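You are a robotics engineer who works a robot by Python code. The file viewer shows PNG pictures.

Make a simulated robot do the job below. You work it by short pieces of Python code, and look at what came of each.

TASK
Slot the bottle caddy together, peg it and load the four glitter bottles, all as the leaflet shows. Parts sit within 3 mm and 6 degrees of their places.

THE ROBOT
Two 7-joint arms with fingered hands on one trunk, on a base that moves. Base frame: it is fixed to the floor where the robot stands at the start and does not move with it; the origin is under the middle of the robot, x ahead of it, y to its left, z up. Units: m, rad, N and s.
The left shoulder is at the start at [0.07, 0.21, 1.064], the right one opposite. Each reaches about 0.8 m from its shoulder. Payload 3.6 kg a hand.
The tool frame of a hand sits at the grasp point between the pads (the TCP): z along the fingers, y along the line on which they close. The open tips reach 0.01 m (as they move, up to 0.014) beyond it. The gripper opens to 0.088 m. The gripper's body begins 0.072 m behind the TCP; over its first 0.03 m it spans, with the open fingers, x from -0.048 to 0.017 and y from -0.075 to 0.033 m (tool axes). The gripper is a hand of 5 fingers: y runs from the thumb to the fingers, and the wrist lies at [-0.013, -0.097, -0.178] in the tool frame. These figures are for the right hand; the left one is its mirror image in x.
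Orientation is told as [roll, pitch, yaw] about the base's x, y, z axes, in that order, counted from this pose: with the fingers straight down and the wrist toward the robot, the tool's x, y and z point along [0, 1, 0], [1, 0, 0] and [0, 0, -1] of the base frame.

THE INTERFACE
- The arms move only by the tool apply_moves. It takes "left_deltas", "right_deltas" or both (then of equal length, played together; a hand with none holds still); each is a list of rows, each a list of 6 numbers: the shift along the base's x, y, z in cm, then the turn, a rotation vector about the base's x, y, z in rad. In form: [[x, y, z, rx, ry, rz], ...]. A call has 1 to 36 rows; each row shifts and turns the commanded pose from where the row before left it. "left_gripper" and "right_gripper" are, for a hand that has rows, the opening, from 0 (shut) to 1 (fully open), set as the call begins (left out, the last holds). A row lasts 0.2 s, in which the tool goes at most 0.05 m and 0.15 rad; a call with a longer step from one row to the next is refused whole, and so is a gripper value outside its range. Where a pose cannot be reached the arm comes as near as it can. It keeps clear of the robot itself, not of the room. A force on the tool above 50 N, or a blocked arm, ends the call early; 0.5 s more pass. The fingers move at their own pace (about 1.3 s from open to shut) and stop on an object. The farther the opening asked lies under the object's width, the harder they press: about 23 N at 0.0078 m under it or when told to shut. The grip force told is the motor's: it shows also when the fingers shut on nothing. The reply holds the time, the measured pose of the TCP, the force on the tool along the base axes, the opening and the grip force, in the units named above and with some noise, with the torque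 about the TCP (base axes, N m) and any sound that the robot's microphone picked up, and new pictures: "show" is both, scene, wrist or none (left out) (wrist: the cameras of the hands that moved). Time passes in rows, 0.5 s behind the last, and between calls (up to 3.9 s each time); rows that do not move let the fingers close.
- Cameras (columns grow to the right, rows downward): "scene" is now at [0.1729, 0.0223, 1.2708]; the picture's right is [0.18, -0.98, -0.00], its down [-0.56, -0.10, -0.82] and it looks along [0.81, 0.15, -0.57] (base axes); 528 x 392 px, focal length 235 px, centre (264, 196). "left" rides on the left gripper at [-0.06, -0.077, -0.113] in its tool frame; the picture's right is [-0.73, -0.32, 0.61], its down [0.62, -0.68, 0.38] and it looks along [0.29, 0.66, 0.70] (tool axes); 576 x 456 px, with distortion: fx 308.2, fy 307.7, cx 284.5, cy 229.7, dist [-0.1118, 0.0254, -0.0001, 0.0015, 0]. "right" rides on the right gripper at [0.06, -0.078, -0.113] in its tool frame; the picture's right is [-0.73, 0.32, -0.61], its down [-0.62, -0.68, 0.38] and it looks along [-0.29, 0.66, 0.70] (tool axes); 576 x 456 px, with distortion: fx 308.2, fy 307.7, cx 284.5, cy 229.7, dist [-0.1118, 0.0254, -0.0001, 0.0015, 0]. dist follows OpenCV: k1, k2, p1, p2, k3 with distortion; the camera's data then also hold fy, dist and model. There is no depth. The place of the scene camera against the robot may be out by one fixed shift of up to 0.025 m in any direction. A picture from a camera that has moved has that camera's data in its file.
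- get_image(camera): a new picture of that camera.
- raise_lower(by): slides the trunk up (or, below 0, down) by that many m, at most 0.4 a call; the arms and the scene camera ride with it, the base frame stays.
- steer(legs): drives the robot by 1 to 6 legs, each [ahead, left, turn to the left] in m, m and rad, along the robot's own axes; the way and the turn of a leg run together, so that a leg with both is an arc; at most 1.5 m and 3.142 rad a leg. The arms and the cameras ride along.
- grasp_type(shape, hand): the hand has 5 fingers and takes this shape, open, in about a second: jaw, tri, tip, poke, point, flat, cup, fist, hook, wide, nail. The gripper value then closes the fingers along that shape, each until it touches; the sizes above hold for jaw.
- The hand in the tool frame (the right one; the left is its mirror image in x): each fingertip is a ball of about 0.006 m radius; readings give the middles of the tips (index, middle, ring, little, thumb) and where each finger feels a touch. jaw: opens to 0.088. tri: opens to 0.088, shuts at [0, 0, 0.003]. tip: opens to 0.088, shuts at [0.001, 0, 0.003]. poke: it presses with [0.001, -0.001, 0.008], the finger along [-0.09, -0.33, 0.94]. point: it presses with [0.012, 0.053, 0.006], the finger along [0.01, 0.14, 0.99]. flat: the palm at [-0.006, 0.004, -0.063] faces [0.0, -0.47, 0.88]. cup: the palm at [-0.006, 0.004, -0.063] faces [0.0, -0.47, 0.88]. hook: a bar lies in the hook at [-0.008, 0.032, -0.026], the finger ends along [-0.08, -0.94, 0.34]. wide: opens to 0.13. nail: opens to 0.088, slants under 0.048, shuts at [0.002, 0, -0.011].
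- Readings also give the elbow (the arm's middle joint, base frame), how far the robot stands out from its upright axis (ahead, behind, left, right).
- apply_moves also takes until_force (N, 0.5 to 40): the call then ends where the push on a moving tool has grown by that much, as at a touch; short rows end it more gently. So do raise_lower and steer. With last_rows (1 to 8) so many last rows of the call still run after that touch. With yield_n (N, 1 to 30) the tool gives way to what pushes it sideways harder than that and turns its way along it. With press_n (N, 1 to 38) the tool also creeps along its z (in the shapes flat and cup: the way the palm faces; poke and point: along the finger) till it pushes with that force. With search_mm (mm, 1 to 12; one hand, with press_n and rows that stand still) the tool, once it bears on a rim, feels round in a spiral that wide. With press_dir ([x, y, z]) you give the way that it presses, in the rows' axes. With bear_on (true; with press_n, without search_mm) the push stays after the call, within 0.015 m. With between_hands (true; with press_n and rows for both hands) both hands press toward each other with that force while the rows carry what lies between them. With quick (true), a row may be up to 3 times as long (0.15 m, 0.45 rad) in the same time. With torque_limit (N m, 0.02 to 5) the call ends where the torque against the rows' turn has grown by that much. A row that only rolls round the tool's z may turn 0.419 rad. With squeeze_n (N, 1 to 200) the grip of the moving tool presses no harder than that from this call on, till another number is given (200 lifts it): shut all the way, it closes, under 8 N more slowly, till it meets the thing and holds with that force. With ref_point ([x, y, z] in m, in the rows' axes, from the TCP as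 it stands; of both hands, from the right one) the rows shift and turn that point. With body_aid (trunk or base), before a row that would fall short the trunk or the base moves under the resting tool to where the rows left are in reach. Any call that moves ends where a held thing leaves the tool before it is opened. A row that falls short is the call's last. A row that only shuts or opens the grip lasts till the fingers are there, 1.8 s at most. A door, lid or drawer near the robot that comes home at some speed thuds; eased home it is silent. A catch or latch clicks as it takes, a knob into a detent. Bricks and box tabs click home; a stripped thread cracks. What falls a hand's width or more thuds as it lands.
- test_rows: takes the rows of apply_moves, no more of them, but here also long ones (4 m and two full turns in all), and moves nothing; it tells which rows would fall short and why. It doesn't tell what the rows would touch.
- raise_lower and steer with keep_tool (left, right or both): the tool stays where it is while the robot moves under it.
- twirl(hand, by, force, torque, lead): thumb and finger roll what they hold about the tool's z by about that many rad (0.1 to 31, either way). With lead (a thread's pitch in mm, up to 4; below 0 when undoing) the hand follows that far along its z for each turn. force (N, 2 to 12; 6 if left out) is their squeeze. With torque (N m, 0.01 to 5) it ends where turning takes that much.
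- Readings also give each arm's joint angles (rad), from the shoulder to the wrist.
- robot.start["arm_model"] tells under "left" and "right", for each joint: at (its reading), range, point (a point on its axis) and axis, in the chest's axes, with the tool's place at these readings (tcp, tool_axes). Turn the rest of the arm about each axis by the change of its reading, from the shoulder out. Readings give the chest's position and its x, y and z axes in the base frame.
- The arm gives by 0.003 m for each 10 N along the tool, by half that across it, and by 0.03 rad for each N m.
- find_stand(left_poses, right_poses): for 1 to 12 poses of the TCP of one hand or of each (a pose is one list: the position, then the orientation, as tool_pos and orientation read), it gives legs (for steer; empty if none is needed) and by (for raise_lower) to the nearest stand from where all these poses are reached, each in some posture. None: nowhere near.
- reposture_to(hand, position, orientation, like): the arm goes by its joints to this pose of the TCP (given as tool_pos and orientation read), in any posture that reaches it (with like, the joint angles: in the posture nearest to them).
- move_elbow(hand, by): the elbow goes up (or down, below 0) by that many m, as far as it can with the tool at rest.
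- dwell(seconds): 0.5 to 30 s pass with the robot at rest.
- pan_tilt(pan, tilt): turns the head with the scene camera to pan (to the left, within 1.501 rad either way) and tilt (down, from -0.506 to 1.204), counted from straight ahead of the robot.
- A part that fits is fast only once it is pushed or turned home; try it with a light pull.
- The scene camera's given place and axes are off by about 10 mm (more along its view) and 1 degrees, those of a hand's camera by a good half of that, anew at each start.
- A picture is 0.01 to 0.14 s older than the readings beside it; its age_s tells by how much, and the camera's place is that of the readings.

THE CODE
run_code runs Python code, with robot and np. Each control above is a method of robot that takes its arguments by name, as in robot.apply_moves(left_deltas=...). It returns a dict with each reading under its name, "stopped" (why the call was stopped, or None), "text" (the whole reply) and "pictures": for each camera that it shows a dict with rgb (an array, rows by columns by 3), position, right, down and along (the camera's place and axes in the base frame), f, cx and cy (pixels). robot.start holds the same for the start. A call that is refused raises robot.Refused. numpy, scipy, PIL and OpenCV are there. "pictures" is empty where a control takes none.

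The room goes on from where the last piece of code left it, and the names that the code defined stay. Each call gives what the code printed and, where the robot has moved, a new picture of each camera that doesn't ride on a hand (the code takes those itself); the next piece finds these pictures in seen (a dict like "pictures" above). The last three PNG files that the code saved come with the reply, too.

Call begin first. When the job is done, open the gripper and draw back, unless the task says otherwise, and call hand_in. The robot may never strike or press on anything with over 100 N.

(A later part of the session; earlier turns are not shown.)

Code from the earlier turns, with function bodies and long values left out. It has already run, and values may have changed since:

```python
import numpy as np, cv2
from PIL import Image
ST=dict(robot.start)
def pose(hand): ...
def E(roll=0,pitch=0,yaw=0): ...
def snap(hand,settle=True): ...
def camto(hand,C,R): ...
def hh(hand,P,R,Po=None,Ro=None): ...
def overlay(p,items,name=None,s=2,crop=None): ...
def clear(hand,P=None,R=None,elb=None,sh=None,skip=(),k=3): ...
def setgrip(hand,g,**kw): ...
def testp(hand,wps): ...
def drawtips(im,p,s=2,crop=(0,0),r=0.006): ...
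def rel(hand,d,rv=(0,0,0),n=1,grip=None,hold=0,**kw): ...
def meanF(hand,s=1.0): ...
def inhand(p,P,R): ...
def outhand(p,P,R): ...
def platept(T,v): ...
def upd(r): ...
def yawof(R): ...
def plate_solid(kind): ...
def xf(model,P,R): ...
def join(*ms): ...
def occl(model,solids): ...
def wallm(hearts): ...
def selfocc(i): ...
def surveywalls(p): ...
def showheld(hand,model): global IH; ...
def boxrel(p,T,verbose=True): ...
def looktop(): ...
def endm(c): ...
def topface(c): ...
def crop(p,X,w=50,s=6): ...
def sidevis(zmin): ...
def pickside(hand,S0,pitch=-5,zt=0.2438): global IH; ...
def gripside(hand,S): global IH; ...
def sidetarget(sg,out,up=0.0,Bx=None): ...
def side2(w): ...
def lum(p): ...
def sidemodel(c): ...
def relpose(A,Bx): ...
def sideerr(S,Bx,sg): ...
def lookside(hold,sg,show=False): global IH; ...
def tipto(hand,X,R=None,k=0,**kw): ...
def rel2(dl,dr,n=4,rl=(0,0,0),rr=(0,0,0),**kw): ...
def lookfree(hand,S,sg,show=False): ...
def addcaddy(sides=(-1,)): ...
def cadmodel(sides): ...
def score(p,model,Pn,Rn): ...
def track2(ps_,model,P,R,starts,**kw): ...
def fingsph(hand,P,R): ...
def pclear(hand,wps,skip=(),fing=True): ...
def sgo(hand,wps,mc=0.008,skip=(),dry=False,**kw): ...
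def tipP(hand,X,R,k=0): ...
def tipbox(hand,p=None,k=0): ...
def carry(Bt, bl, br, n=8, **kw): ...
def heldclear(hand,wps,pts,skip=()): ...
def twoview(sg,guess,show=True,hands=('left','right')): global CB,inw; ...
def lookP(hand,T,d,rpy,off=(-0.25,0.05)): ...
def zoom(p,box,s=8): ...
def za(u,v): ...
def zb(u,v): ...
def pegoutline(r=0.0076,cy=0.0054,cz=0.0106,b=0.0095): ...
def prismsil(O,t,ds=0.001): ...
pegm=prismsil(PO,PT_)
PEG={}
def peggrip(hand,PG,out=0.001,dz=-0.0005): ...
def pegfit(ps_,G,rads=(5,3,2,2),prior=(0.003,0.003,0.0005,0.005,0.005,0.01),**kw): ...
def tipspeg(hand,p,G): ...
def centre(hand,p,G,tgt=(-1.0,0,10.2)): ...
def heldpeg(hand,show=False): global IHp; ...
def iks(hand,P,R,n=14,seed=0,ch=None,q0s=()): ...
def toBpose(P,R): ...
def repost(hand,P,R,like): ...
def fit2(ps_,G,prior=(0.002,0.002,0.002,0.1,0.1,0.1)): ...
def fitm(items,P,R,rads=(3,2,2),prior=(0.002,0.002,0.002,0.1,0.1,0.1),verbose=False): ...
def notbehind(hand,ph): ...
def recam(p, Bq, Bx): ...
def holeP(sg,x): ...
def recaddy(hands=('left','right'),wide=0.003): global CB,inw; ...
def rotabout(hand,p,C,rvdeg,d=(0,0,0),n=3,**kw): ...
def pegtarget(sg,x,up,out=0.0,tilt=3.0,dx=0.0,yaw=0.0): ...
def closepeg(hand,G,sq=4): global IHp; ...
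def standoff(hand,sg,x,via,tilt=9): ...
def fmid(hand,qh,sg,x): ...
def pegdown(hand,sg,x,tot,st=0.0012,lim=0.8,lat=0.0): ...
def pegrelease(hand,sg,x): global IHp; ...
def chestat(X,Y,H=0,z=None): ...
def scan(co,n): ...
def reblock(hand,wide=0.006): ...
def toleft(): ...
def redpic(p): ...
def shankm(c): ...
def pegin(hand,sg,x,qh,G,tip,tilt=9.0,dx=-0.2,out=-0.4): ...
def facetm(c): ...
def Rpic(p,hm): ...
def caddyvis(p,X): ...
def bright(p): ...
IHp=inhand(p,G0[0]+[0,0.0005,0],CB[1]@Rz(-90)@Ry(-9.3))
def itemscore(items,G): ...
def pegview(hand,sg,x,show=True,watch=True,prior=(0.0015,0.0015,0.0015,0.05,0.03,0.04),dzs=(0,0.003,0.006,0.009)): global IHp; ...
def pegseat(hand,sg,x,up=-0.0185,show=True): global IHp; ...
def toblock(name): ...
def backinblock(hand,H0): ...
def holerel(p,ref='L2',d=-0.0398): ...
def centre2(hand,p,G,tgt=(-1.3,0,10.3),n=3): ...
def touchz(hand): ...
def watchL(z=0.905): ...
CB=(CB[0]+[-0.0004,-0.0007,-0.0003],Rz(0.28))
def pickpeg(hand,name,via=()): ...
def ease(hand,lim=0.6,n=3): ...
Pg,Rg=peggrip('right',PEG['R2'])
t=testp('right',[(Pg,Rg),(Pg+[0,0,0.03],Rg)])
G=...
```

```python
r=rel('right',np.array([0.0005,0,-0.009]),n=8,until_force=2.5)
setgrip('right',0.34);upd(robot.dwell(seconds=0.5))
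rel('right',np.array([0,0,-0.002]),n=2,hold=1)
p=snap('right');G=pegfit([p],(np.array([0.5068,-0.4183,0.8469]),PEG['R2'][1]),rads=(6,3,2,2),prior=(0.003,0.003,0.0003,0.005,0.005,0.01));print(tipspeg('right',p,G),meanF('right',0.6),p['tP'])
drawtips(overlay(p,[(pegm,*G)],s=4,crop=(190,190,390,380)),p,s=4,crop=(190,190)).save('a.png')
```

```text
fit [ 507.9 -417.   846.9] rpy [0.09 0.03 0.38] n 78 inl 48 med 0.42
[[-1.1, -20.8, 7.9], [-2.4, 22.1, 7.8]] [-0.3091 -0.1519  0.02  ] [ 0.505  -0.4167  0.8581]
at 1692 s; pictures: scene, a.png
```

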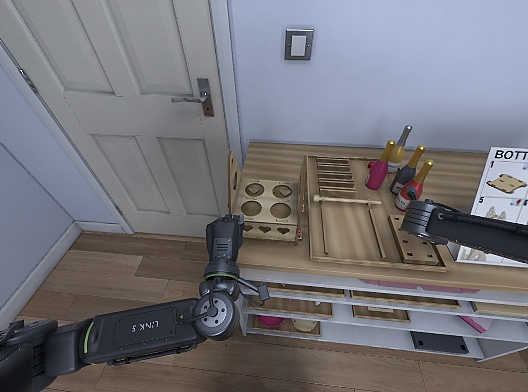

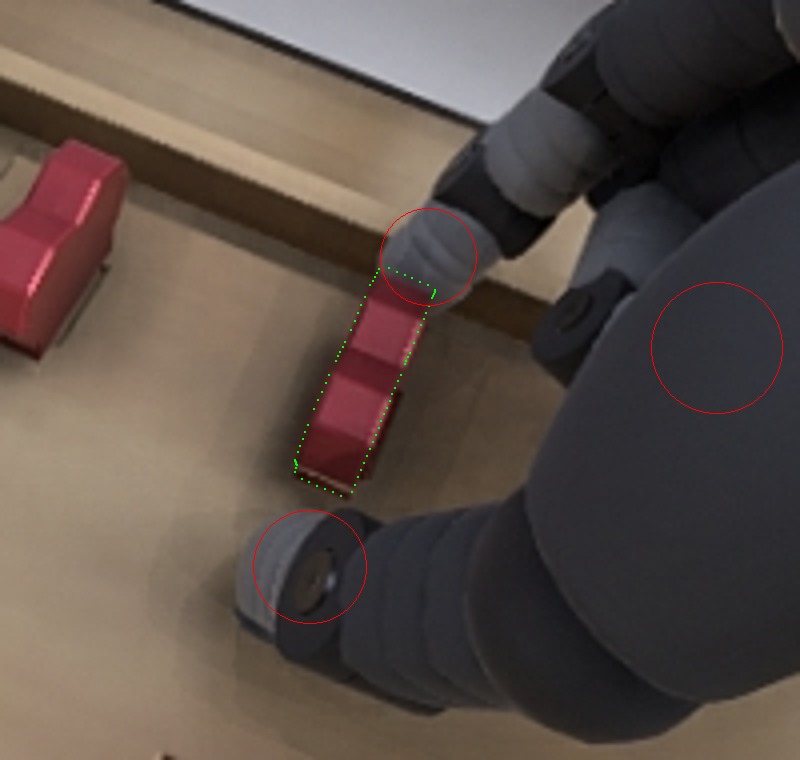

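```python
rel('right',np.array([0.0003,-0.0008,0.0002]),n=2,hold=1);print(pose('right')[0])
p,G=closepeg('right',G);print(touchz('right'));ease('right',0.8)
r=rel('right',np.array([0.0005,0,0.006]),n=6,until_force=2.5)
p,G=heldpeg('right','a.png');print(touchz('right'))
```

```text
[ 0.5039 -0.4183  0.8586]
fit [ 505.7 -417.   847.3] rpy [0.09 3.22 0.56] n 57 inl 55 med 0.14
gap 0.0184 [[-0.4, -17.1, 7.7], [-0.8, 16.7, 9.3]] [[-0.0001, 0.0122, 0.0037], None, None, None, [0.0001, -0.0128, 0.0019]]
([-0.5, -0.6], 33.8)
   F [-0.14  0.08 -0.04]
fit [ 508.  -418.3  852.8] rpy [0.05 1.71 1.4 ] n 57 inl 48 med 0.18
   tips [[-1.1, -17.1, 7.3], [-2.4, 15.3, 7.9]] gap 0.0185 gf 4.0 F [-0.2 -0.3 -0.4] [1, 0, 0, 0, 1]
([-2.4, -0.4], 32.4)
at 1698 s; pictures: scene, b.png, a.png
```

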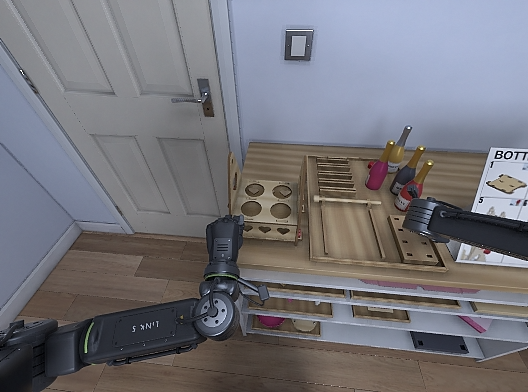

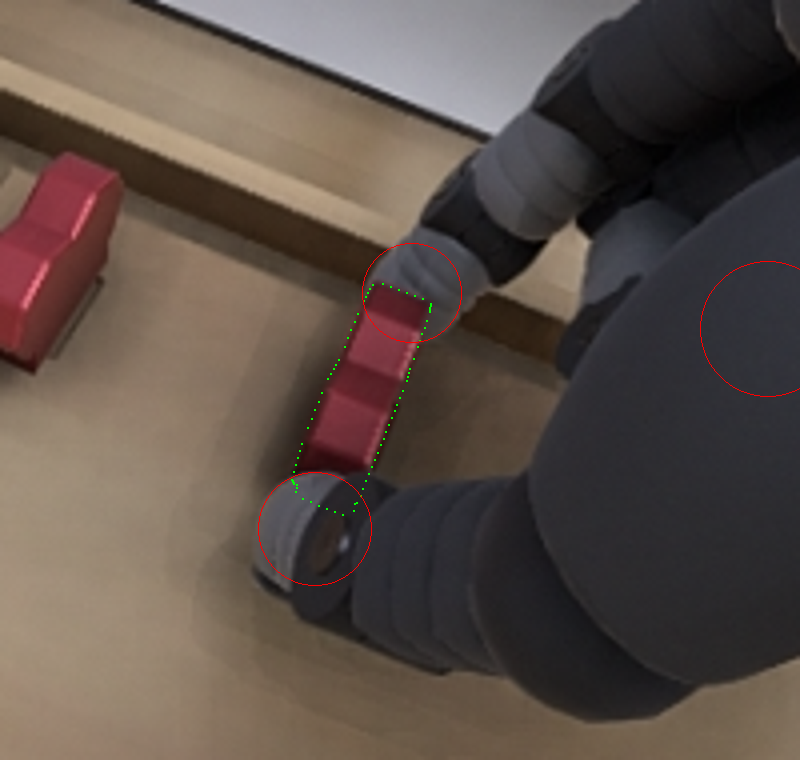

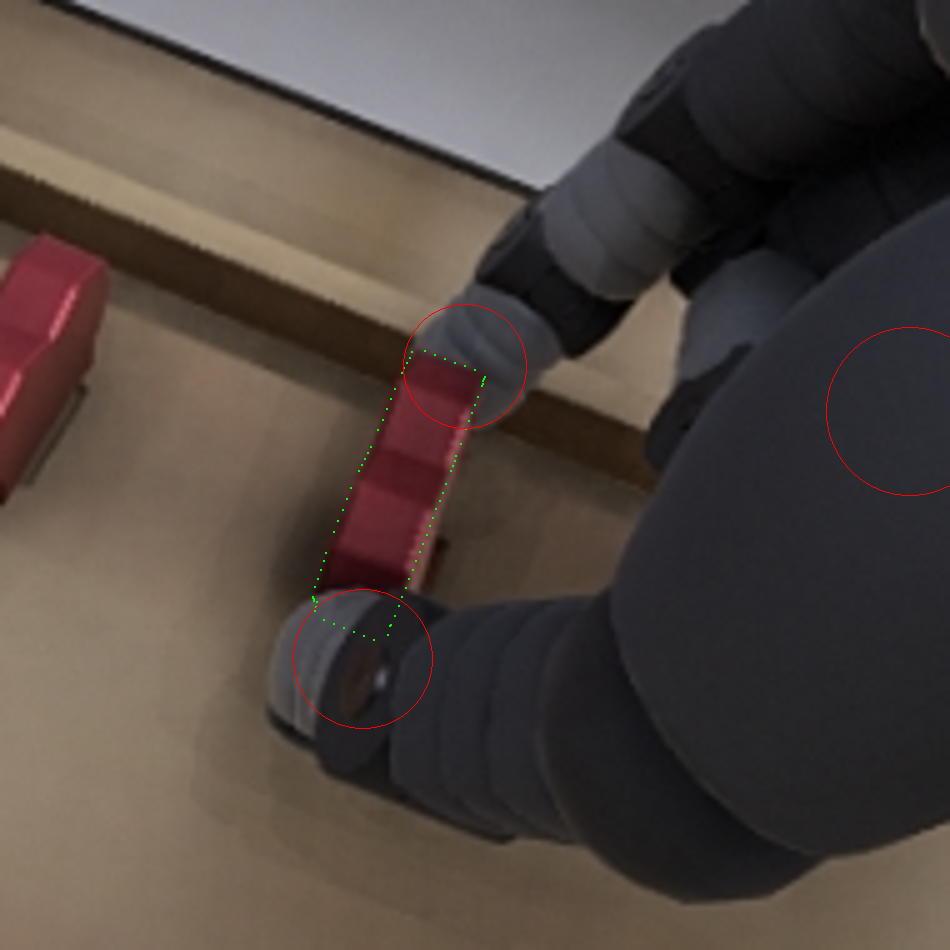

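```python
r=rel('right',np.array([0,0,0.022]),n=8,until_force=3)
p,G=heldpeg('right');print(touchz('right'))
def toright():
    PR,RR=pose('right')
    sgo('right',[(PR+[-0.01,0,0.04],RR),(np.array([0.46,-0.37,0.95]),E(33,0,-50)),(np.array([0.46,-0.37,0.96]),E(38,0,-10)),(np.array([0.47,-0.22,0.98]),E(38,0,0))],step=0.03)
    print(ST['right_joint angles'])
def watchR(z=0.98):
    Rwat=E(0,-60,8);Pwat=camto('left',(0.265,-0.105,z),Rwat);print('hh',hh('left',Pwat,Rwat));sgo('left',[(Pwat,Rwat)],mc=0.02)
if not r['stopped']:
    PEG.pop('R2');toright();p,G=heldpeg('right','b.png');print(touchz('right'))
    watchR();_=recaddy(hands=('left',),wide=0.005);print(CB[0],yawof(CB[1]))
```

```text
fit [ 508.2 -416.3  875.1] rpy [ 0.31  1.15 -0.52] n 57 inl 50 med 0.13
   tips [[-0.7, -17.1, 6.7], [-1.8, 16.3, 7.0]] gap 0.0187 gf 4.3 F [0.5 0.3 0.4] [1, 0, 0, 0, 1]
([-1.5, -1.5], 33.4)
right clear [(0.018, 'pegs', 'f0'), (0.047, 'rimR', 'f0'), (0.048, 'leaflet', 'palm')] 
[1.669, 1.056, -2.049, 1.827, 1.279, -0.297, 1.196]
fit [ 468.5 -214.3  972.8] rpy [ 1.89 -7.8  91.59] n 52 inl 37 med 0.25
   tips [[-2.9, -13.6, 5.5], [-2.3, 12.0, 5.1]] gap 0.0149 gf 4.2 F [ 0.3  0.1 -0.2] [1, 0, 0, 0, 1]
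([-0.7, 0.4], 25.6)
hh 0.15456229667498325
left clear [(0.0567, 'cs-1_1', 'f4'), (0.0684, 'cs-1_2', 'f4'), (0.0722, 'cs1_1', 'f4')] 
track2 [515.6  15.8 842. ] rpy [-0.01  0.05  0.48] [[709.0, 1536.0]]
[0.5156 0.0158 0.842 ] 0.48353748757121007
at 1710 s; pictures: scene, b.png
```

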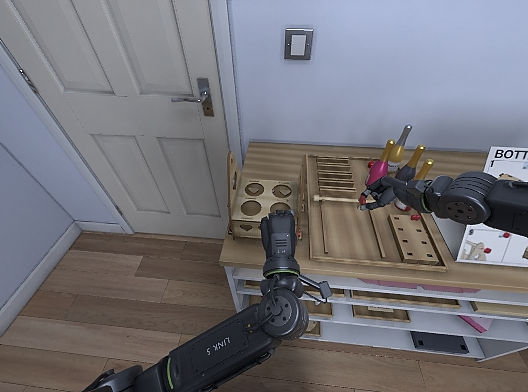

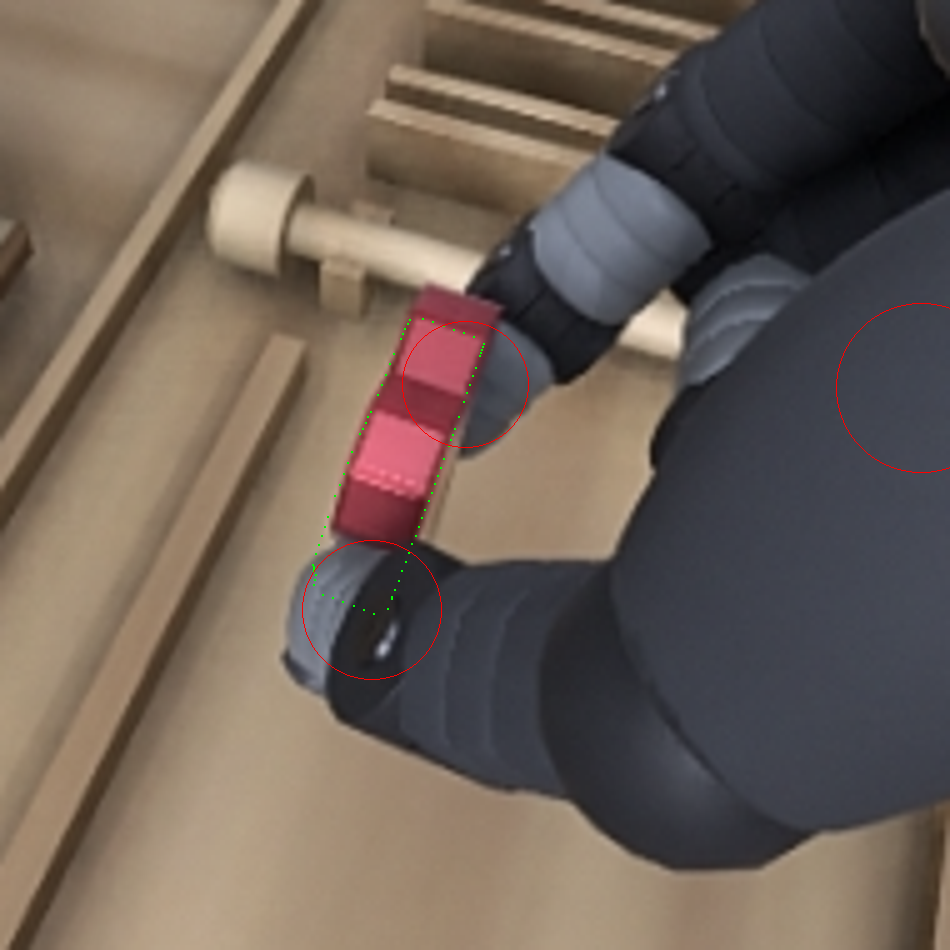

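```python
p=snap('right');G=outhand(p,*IHp);IHp=inhand(p,G[0]+G[1][:,2]*0.003,G[1]);p,G=heldpeg('right','b.png')
qh,G,tip=standoff('right',-1,0.022,[(np.array([0.50,-0.17,0.98]),E(38,0,0))]);print(touchz('right'))
```

```text
fit [ 469.9 -215.3  976.9] rpy [ 4.78 -8.69 91.14] n 63 inl 56 med 0.26
   tips [[-2.8, -13.0, 2.5], [-2.3, 12.6, 0.8]] gap 0.0149 gf 4.3 F [ 0.3 -0.1  0.2] [1, 0, 0, 0, 1]
rpy [38.5 -4.7 -1.5] hh 0.064
right clear [(0.0158, 'cs-1_0', 'f4'), (0.016, 'cs-1_1', 'f4'), (0.0322, 'cs-1_2', 'f4')] 
  caddy seen [1.4 1.1 0.5] [-0.1 -0.3 -0. ] 0.48 0.41
  tip[x,out,up] [-0.4 15.7  9.7] roll -0.4 tilt 4.7 yaw 1.8 score [82, 64, 61, 63] fingers [[11.1, 18.6, 31.6], [-13.4, 19.2, 29.9]] midx -1.1 gap 0.0138 F [ 0.2  0.1 -0. ]
[(0.033, 'cs-1_1', 'palm'), (0.033, 'cs-1_3', 'cam'), (0.034, 'cs-1_2', 'palm')]
([-0.3, 0.3], 24.5)
at 1715 s; pictures: scene, b.png, a.png
```

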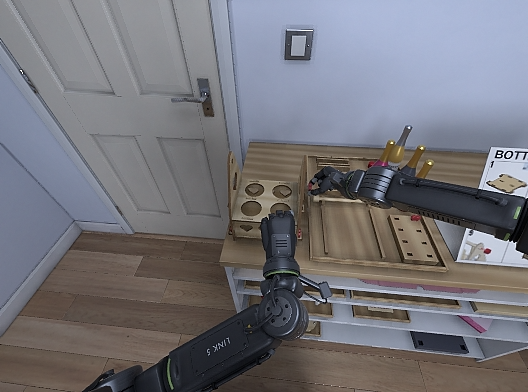

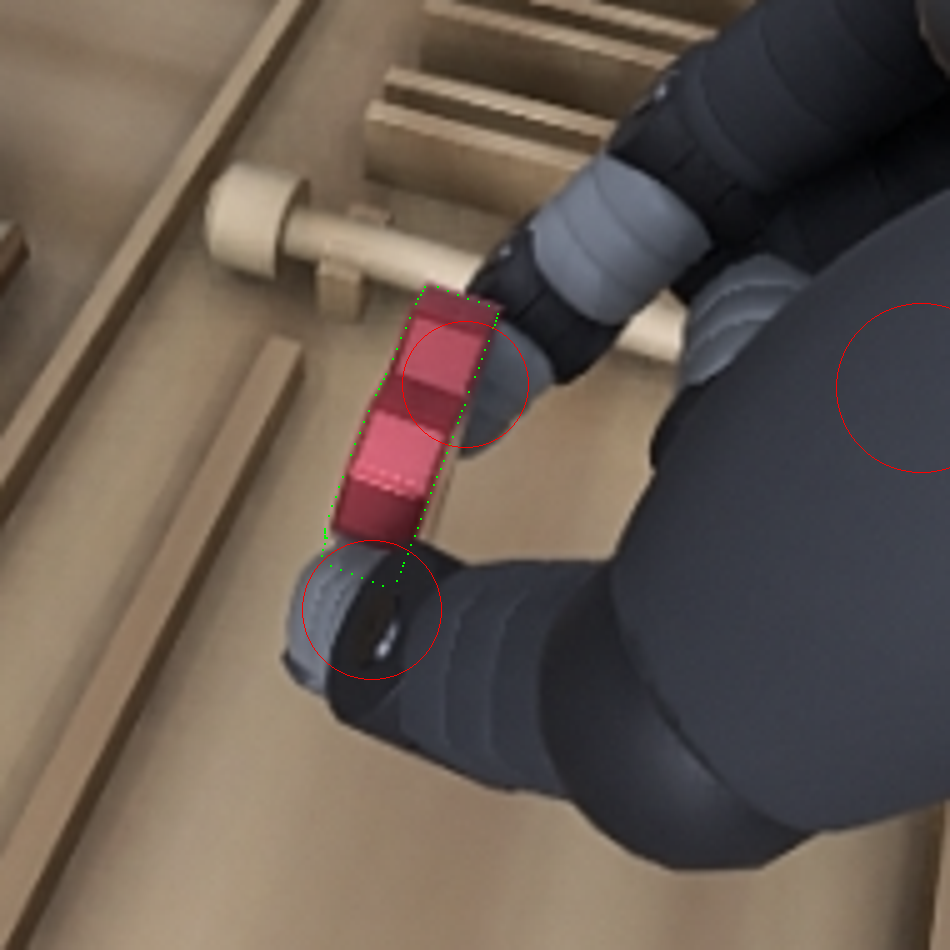

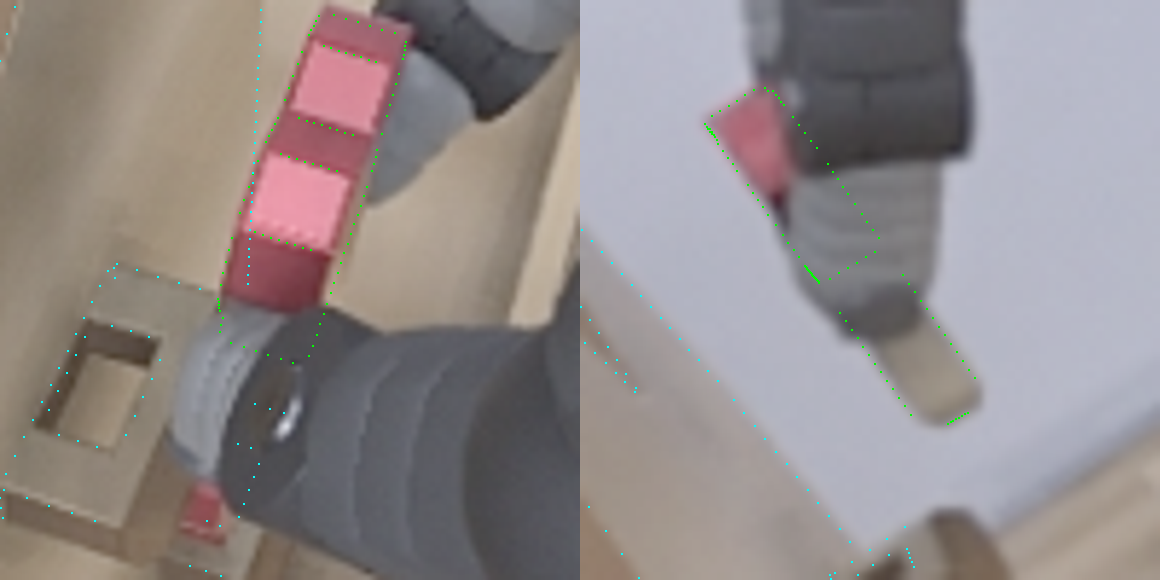

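```python
qh,G,tip=pegin('right',-1,0.022,qh,G,tip,tilt=8.5,dx=-0.1,out=-0.3)
```

```text
caddy seen [0.1 0.7 0.3] [ 0.  -0.3  0. ] 0.42 0.43
  tip[x,out,up] [0.8 3.5 5.2] roll -0.2 tilt 7.8 yaw -0.1 score [70, 67, 55, 54] fingers [[12.1, 7.9, 26.9], [-12.4, 7.5, 25.4]] midx -0.2 gap 0.0138 F [0.1 0.2 0.2]
  caddy seen [0.3 0.4 0.1] [-0.  -0.3 -0. ] 0.4 0.44
  tip[x,out,up] [ 0.6 -1.6  2.7] roll -1.1 tilt 10.8 yaw -0.7 score [57, 50, 47, 52] fingers [[11.0, 4.5, 23.9], [-13.4, 4.1, 22.4]] midx -1.2 gap 0.0138 F [ 0.2 -0.2 -0.5]
  caddy seen [ 0.5  0.4 -0.6] [-0.  -0.3 -0. ] 0.42 0.44
  tip[x,out,up] [ 1.  -0.7  1.8] roll -1.5 tilt 10.8 yaw -0.7 score [61, 54, 47, 49] fingers [[11.3, 5.4, 23.0], [-13.2, 5.0, 21.5]] midx -1.0 gap 0.0138 F [-0.5 -0.5 -0.1]
  caddy seen [-0.1  0.7  0.2] [-0.  -0.3 -0. ] 0.44 0.45
  tip[x,out,up] [-0.6  1.5  1.9] roll -1.6 tilt 8.4 yaw -0.4 score [62, 58, 47, 49] fingers [[9.4, 6.2, 23.4], [-15.0, 5.8, 21.9]] midx -2.8 gap 0.0138 F [-0.  -0.   0.2]
[(0.023, 'cs-1_1', 'palm'), (0.026, 'cs-1_2', 'palm'), (0.027, 'cs-1_0', 'palm')]
at 1721 s; pictures: scene, a.png
```

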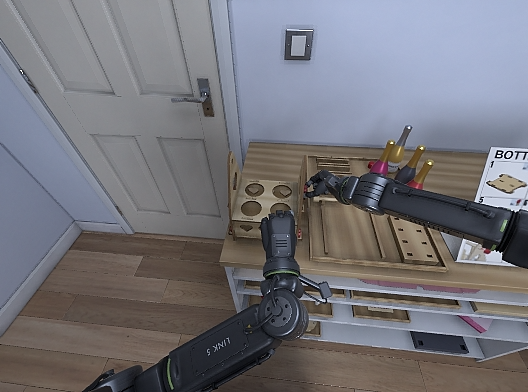

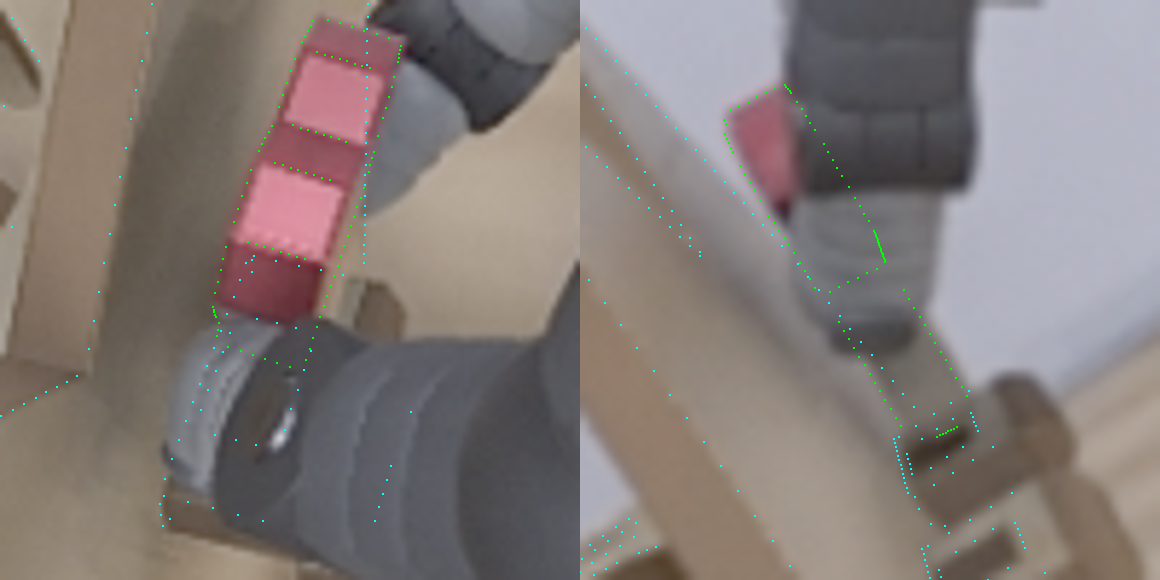

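```python
rel('right',CB[1]@np.array([0.0009,0.0016,0]),n=3,hold=1)
qh,G,tip=pegview('right',-1,0.022,prior=(0.0015,0.0015,0.0015,0.02,0.01,0.04))
pw=snap('left');Image.fromarray(crop(pw,platept(CB,holeP(-1,0.022)+[0,0,0.005]),24,16)).save('b.png')
```

```text
caddy seen [0.4 0.1 0.1] [-0.  -0.3  0. ] 0.44 0.44
  tip[x,out,up] [0.4 0.1 2.1] roll -1.7 tilt 8.4 yaw -0.5 score [59, 55, 31, 39] fingers [[10.5, 4.8, 23.6], [-14.0, 4.5, 22.1]] midx -1.8 gap 0.0138 F [0.1 0.3 0.1]
at 1723 s; pictures: scene, a.png, b.png
```

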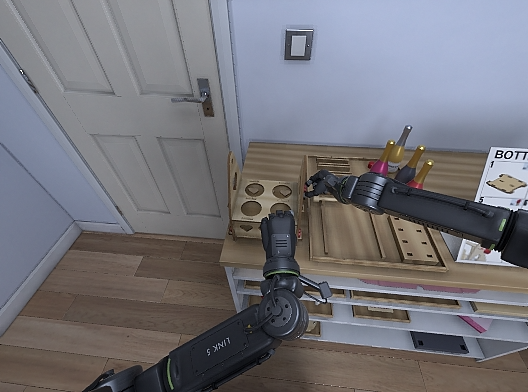

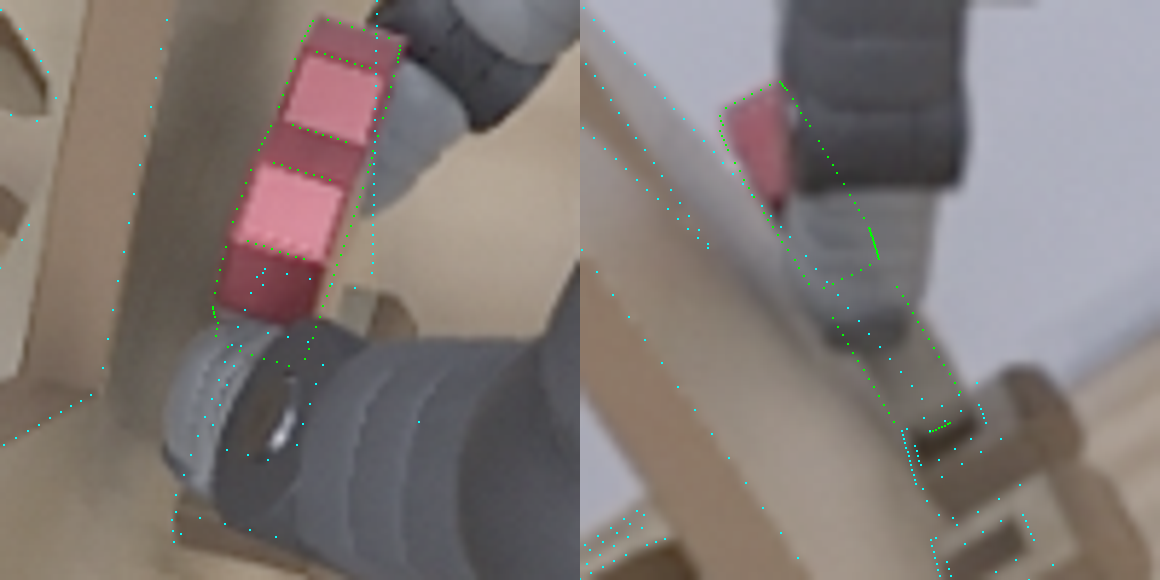

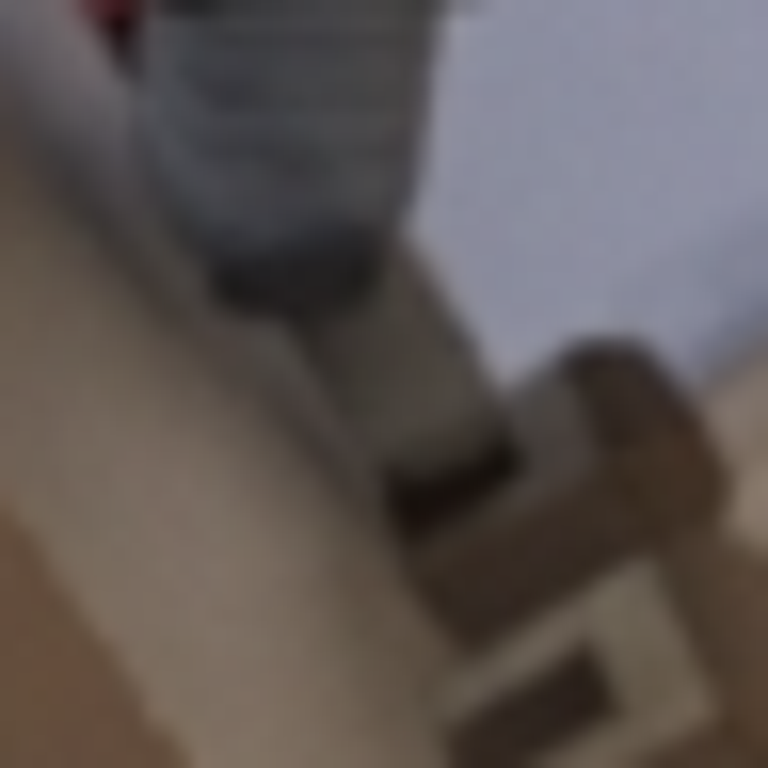

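```python
qh,G,tip=pegdown('right',-1,0.022,0.0056,lat=0.0007)
```

```text
down 1.1 [-0.2  0.4  0. ] 0.014
   down 2.2 [ 0.3 -0.1  0.2] 0.014
   down 3.4 [ 0.2 -0.2 -0.2] 0.014
   down 4.5 [-0.   0.3 -0.4] 0.014
   down 5.6 [-0.2  0.1 -0.3] 0.014
  caddy seen [ 0.5  1.5 -0.7] [ 0.9  0.3 -0.2] 0.39 0.35
  tip[x,out,up] [ 0.6 -1.6 -4.3] roll -1.3 tilt 11.4 yaw -1.7 score [56, 52, 49, 51] fingers [[10.2, 4.8, 17.3], [-14.5, 3.7, 16.8]] midx -2.1 gap 0.014 F [ 0.  -0.1  0.1]
at 1730 s; pictures: scene, a.png
```

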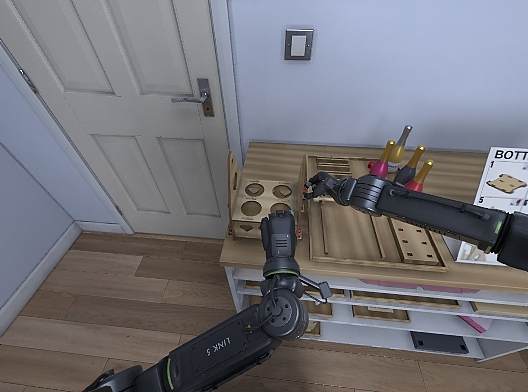

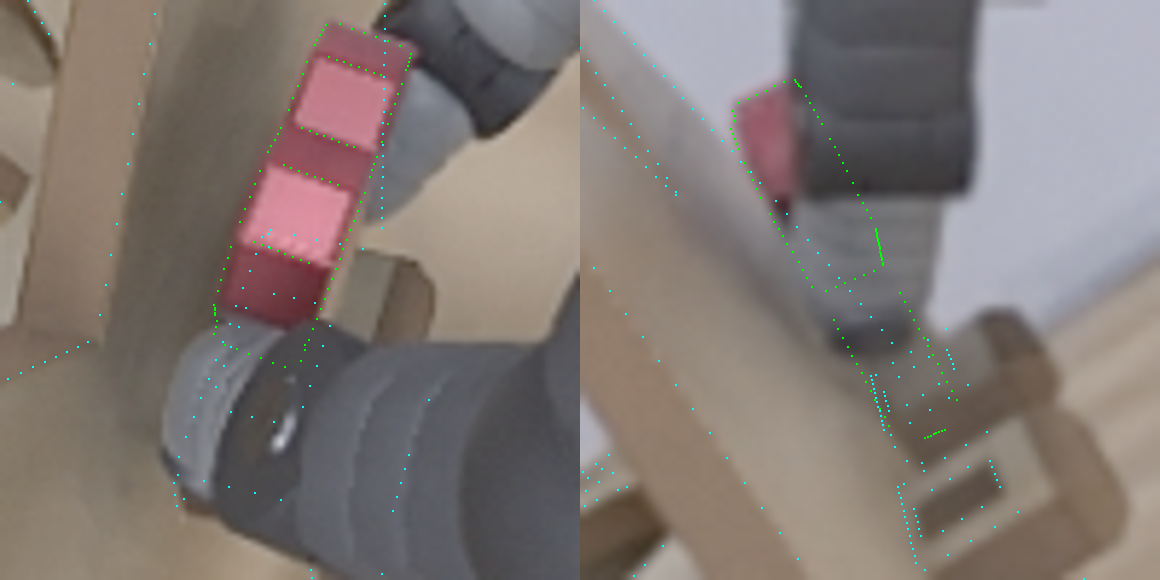

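```python
qh,G,tip=pegrelease('right',-1,0.022)
```

```text
caddy seen [1.7 0.9 0.3] [-0.2 -0.3  0. ] 0.35 0.47
  tip[x,out,up] [  0.3  -0.5 -18.2] roll -0.6 tilt -0.2 yaw 0.4 score [97, 96, 26, 44] fingers [[20.4, 19.6, 25.9], [-23.1, 16.4, 23.8]] midx -1.4 gap 0.0315 F [-0. -0.  0.]
at 1735 s; pictures: scene, b.png, a.png
```

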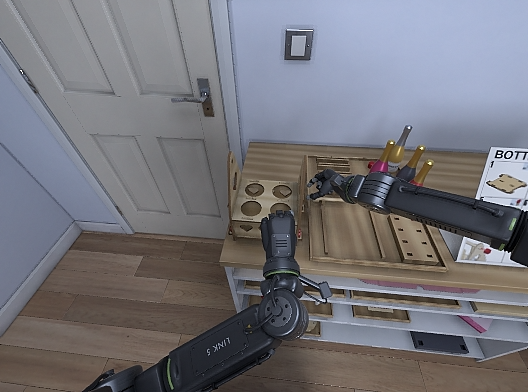

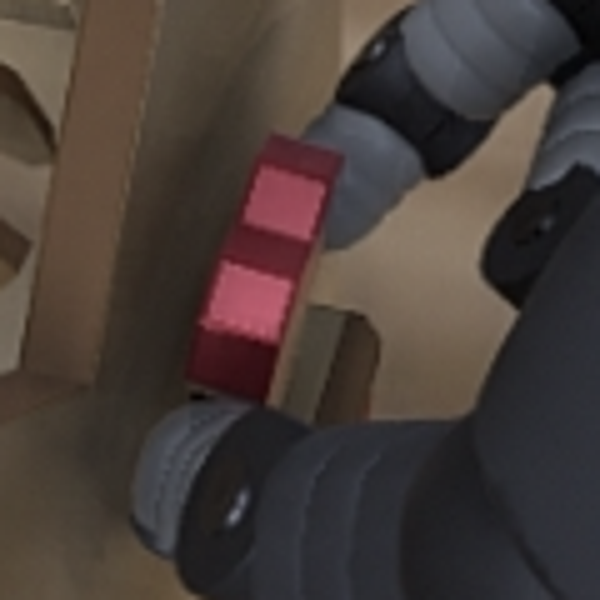

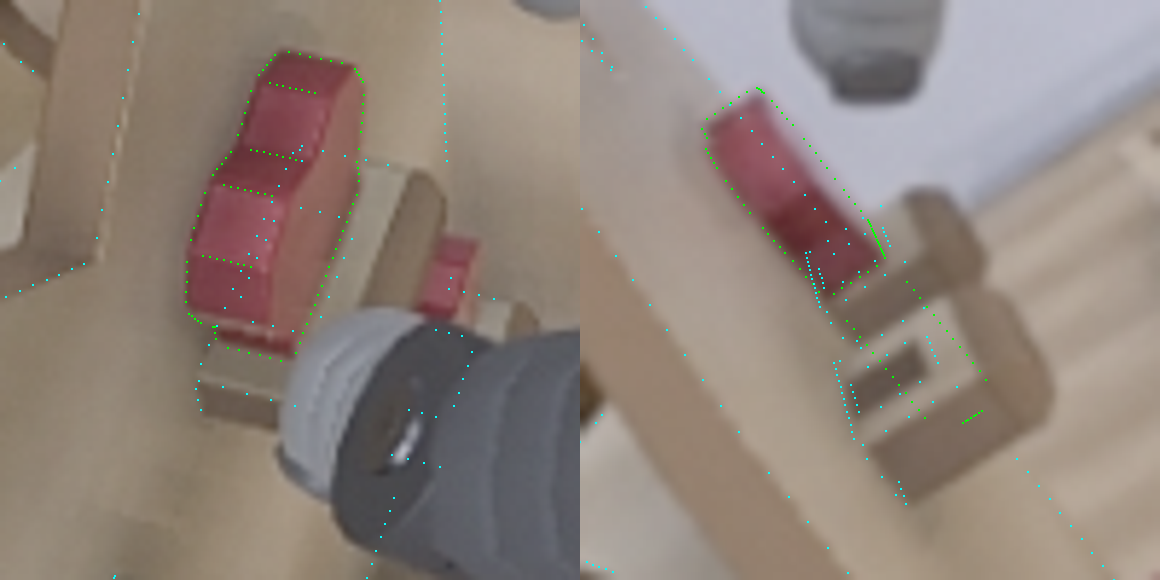

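```python
PR,RR=pose('right')
Pg,Rg=peggrip('right',PEG['R3'])
w=[(PR+[-0.005,-0.05,0.015],RR),(np.array([0.47,-0.22,0.98]),E(38,0,0)),(np.array([0.46,-0.36,0.97]),E(36,0,-20)),(Pg+[-0.04,0.02,0.09],E(30,0,-70)),(Pg+[-0.015,0,0.06],Rg)]
sgo('right',w,mc=0.003,grip=0.34);print(ST['right_joint angles'],clear('right'))
reblock('right')
Pg,Rg=peggrip('right',PEG['R3']);t=testp('right',[(Pg,Rg),(Pg+[0,0,0.03],Rg)]);print(t,pclear('right',[(Pg,Rg)],skip=('pegs',)))
if t[1].startswith('every'): p,G=pickpeg('right','R3');print(p['tP'])
```

```text
right clear [(0.0189, 'caddy', 'f4'), (0.021, 'cs-1_0', 'f4'), (0.0222, 'cs-1_1', 'f4')] 
[1.415, 0.855, -1.836, 1.497, 0.684, -1.368, 2.646] [(0.048, 'leaflet', 'palm'), (0.06, 'pegs', 'palm'), (0.068, 'red', 'palm')]
track [ 491.2 -395.7  843.9] rpy [ 0.    0.   -0.04] score 33/73
  block shift [ 1.2 -0.7 -0.1]
(2, 'every row is in reach') [(0.016, 'rimR', 'f0'), (0.0309, 'table', 'f0'), (0.0373, 'red', 'f0')]
right clear [(0.0351, 'pegs', 'f0'), (0.044, 'leaflet', 'palm'), (0.0475, 'red', 'f0')] 
gop err [-1.   0.9  0.3] [ 0.1 -0.  -0.2]
fit [ 546.6 -417.4  847.5] rpy [ 0.02 -0.    0.72] n 44 inl 39 med 0.23
[[-2.3, -20.3, 34.8], [-2.2, 22.2, 36.7]] [(0.026, 'pegs', 'palm'), (0.047, 'leaflet', 'palm'), (0.049, 'red', 'palm')]
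fit [ 546.9 -417.   847.5] rpy [0.02 0.06 0.72] n 51 inl 38 med 0.29
[[-0.7, -21.9, 9.8], [-0.6, 20.6, 11.6]] [ 0.2 -0.5  0.2]
fit [ 546.8 -417.   847.5] rpy [0.02 0.12 0.47] n 69 inl 58 med 0.28
[[-0.7, -22.0, 9.4], [-0.8, 20.5, 11.2]]
[ 0.5451 -0.4185  0.8597]
at 1751 s; pictures: scene, c.png, a.png
```

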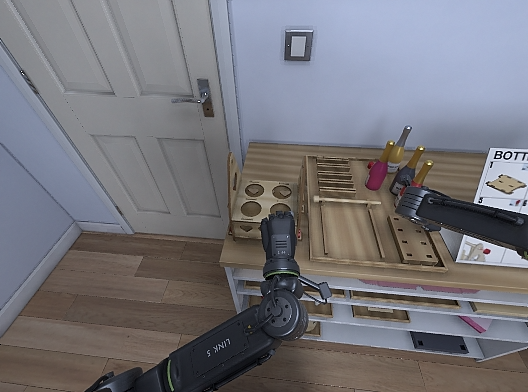

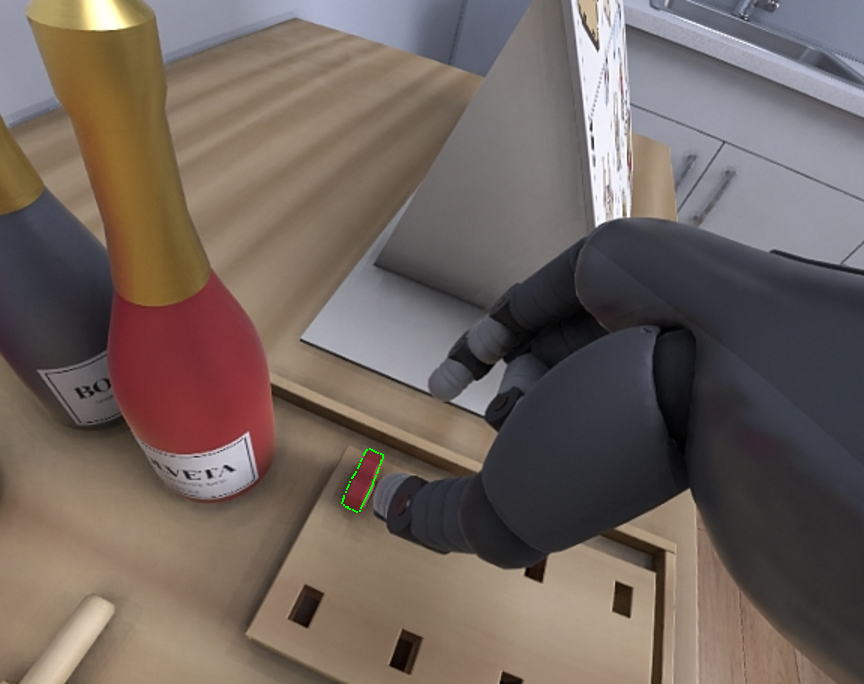

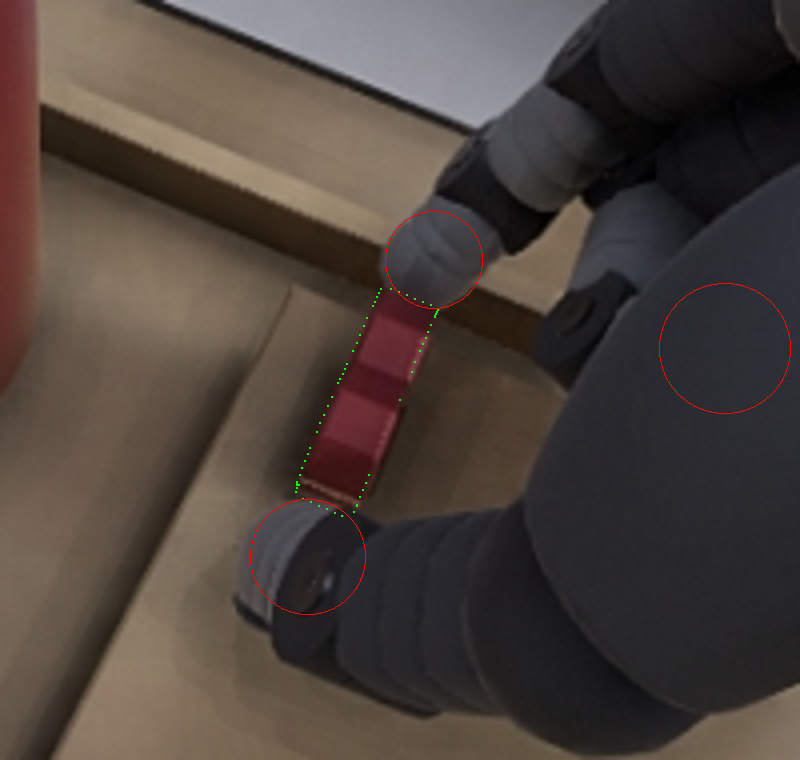

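```python
rel('right',np.array([-0.0004,0.0007,-0.0012]),n=2,hold=1);p=snap('right');print(p['tP'],tipspeg('right',p,G))
p,G=closepeg('right',G);print(touchz('right'));ease('right',0.8)
r=rel('right',np.array([0.0003,0,0.006]),n=6,until_force=2.5)
p,G=heldpeg('right','a.png');print(touchz('right'))
```

```text
[ 0.5445 -0.4185  0.8582] [[-1.4, -22.0, 7.9], [-1.4, 20.5, 9.8]]
fit [ 546.6 -417.   846.1] rpy [0.04 3.8  0.12] n 57 inl 54 med 0.19
gap 0.0208 [[-0.7, -17.3, 8.3], [-1.6, 16.9, 10.5]] [[0.0011, 0.013, 0.0025], None, None, None, [0.0005, -0.012, 0.0028]]
([-1.4, 1.0], 34.3)
   F [-0.14  0.31  0.05]
fit [ 547.8 -416.5  852.4] rpy [0.03 0.21 0.07] n 57 inl 50 med 0.18
   tips [[-1.5, -17.4, 8.3], [-2.1, 16.7, 9.6]] gap 0.0206 gf 4.3 F [-0.1  0.2  0.1] [1, 0, 0, 0, 1]
([-1.5, 0.3], 34.1)
at 1758 s; pictures: scene, b.png, a.png
```

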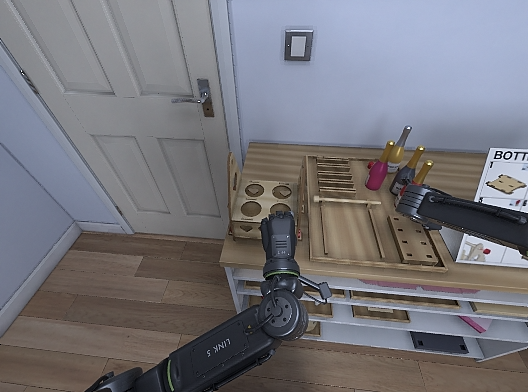

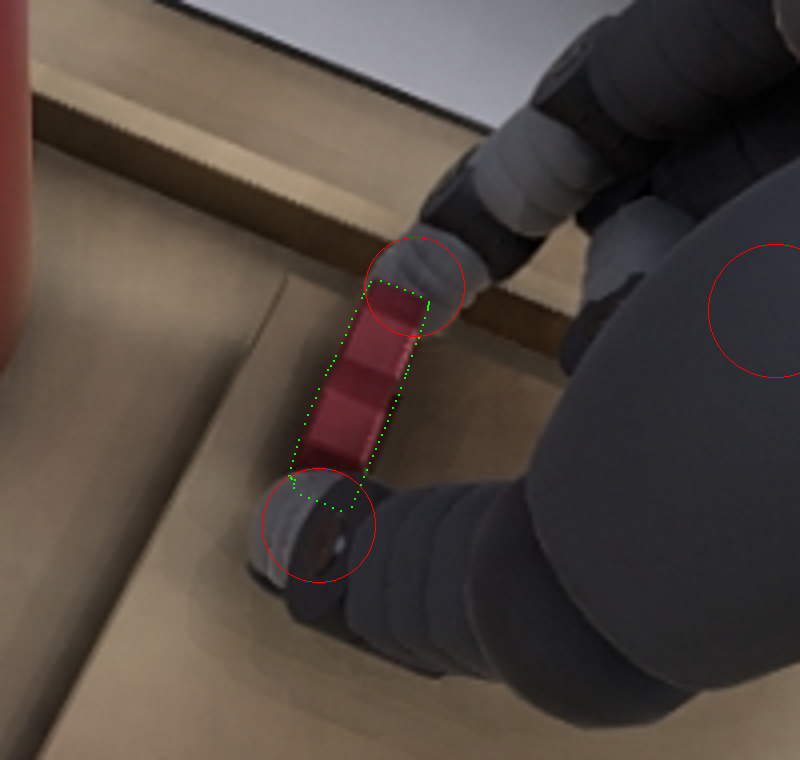

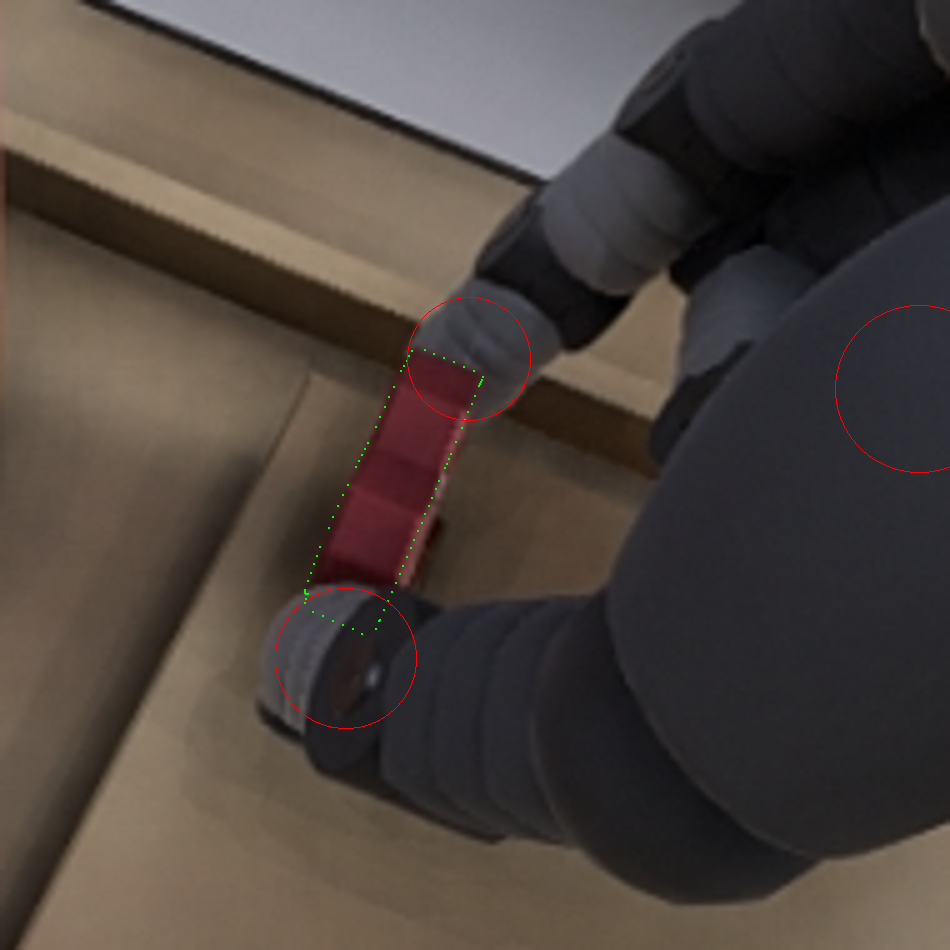

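```python
r=rel('right',np.array([-0.0005,0,0.004]),n=4,until_force=2.5)
for i in range(3):
    upd(robot.dwell(seconds=3));p,G=heldpeg('right');print(touchz('right'))
```

```text
fit [ 547.2 -416.1  856.1] rpy [-0.12  2.43 -0.71] n 57 inl 51 med 0.18
   tips [[-1.1, -17.5, 8.8], [-1.5, 16.7, 9.8]] gap 0.0201 gf 3.6 F [-0.4 -0.1 -0.2] [1, 0, 0, 0, 1]
([0.1, -0.2], 34.2)
fit [ 547.2 -416.1  856.3] rpy [-0.17 -0.69  0.39] n 48 inl 46 med 0.16
   tips [[-0.9, -17.5, 8.7], [-1.4, 16.6, 10.2]] gap 0.0216 gf 3.9 F [ 0.2  0.2 -0.1] [1, 0, 0, 0, 1]
([-2.1, 0.7], 34.1)
fit [ 547.3 -416.1  856.3] rpy [-0.29 -0.3  -0.21] n 58 inl 48 med 0.17
   tips [[-0.9, -17.5, 8.7], [-1.8, 16.5, 10.3]] gap 0.0213 gf 3.9 F [-0.   0.2 -0.2] [1, 0, 0, 0, 1]
([-0.3, 0.7], 34.1)
at 1769 s; pictures: scene
```

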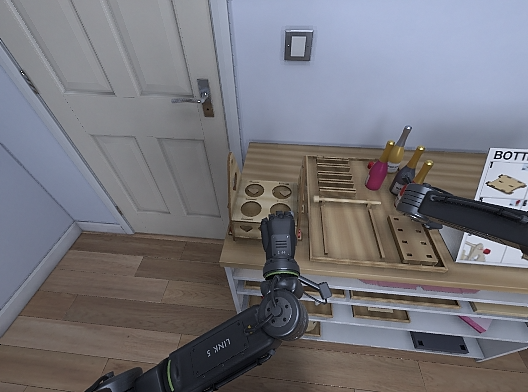

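```python
r=rel('right',np.array([0,0,-0.009]),n=8,until_force=2.5)
setgrip('right',0.34);upd(robot.dwell(seconds=0.5))
p=snap('right');print(p['tP']);d=np.array([0.5445,-0.4182,0.8573])-p['tP']
rel('right',d,n=2,hold=1,until_force=3)
p=snap('right');G=pegfit([p],(np.array([0.5468,-0.417,0.8469]),PEG['R3'][1]),rads=(6,3,2,2),prior=(0.003,0.003,0.0003,0.005,0.005,0.01));print(tipspeg('right',p,G),meanF('right',0.6),p['tP'])
if p['tP'][2]<0.8579:
    p,G=closepeg('right',G);print(touchz('right'));ease('right',0.8)
    r=rel('right',np.array([0,0,0.006]),n=6,until_force=2.5)
    p,G=heldpeg('right','a.png');print(touchz('right'))
```

```text
[ 0.5442 -0.4169  0.8594]
fit [ 547.2 -416.3  846.9] rpy [0.02 0.11 0.48] n 73 inl 51 med 0.4
[[-0.7, -22.4, 6.6], [-1.7, 19.6, 8.7]] [ 0.0103 -0.0842  0.01  ] [ 0.5442 -0.4182  0.8572]
fit [ 547.6 -416.3  853.3] rpy [0.12 2.21 1.09] n 64 inl 48 med 0.27
gap 0.0164 [[-0.9, -16.8, 0.8], [-2.3, 12.7, 2.2]] [[0.0006, 0.011, 0.0026], None, None, None, [0.0009, -0.011, 0.0009]]
([-1.3, -1.0], 29.5)
   F [-0.29 -1.02  0.  ]
   F [ 0.03 -1.03 -0.18]
   F [-0.03 -0.77 -0.14]
fit [ 547.4 -417.8  858.4] rpy [0.43 2.48 1.22] n 66 inl 49 med 0.17
   tips [[-0.6, -15.0, 1.5], [-2.4, 12.7, 2.4]] gap 0.0166 gf 3.9 F [ 0.2 -0.3 -0.2] [1, 0, 0, 0, 1]
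([-1.9, -1.4], 27.7)
at 1783 s; pictures: scene, b.png, a.png
```

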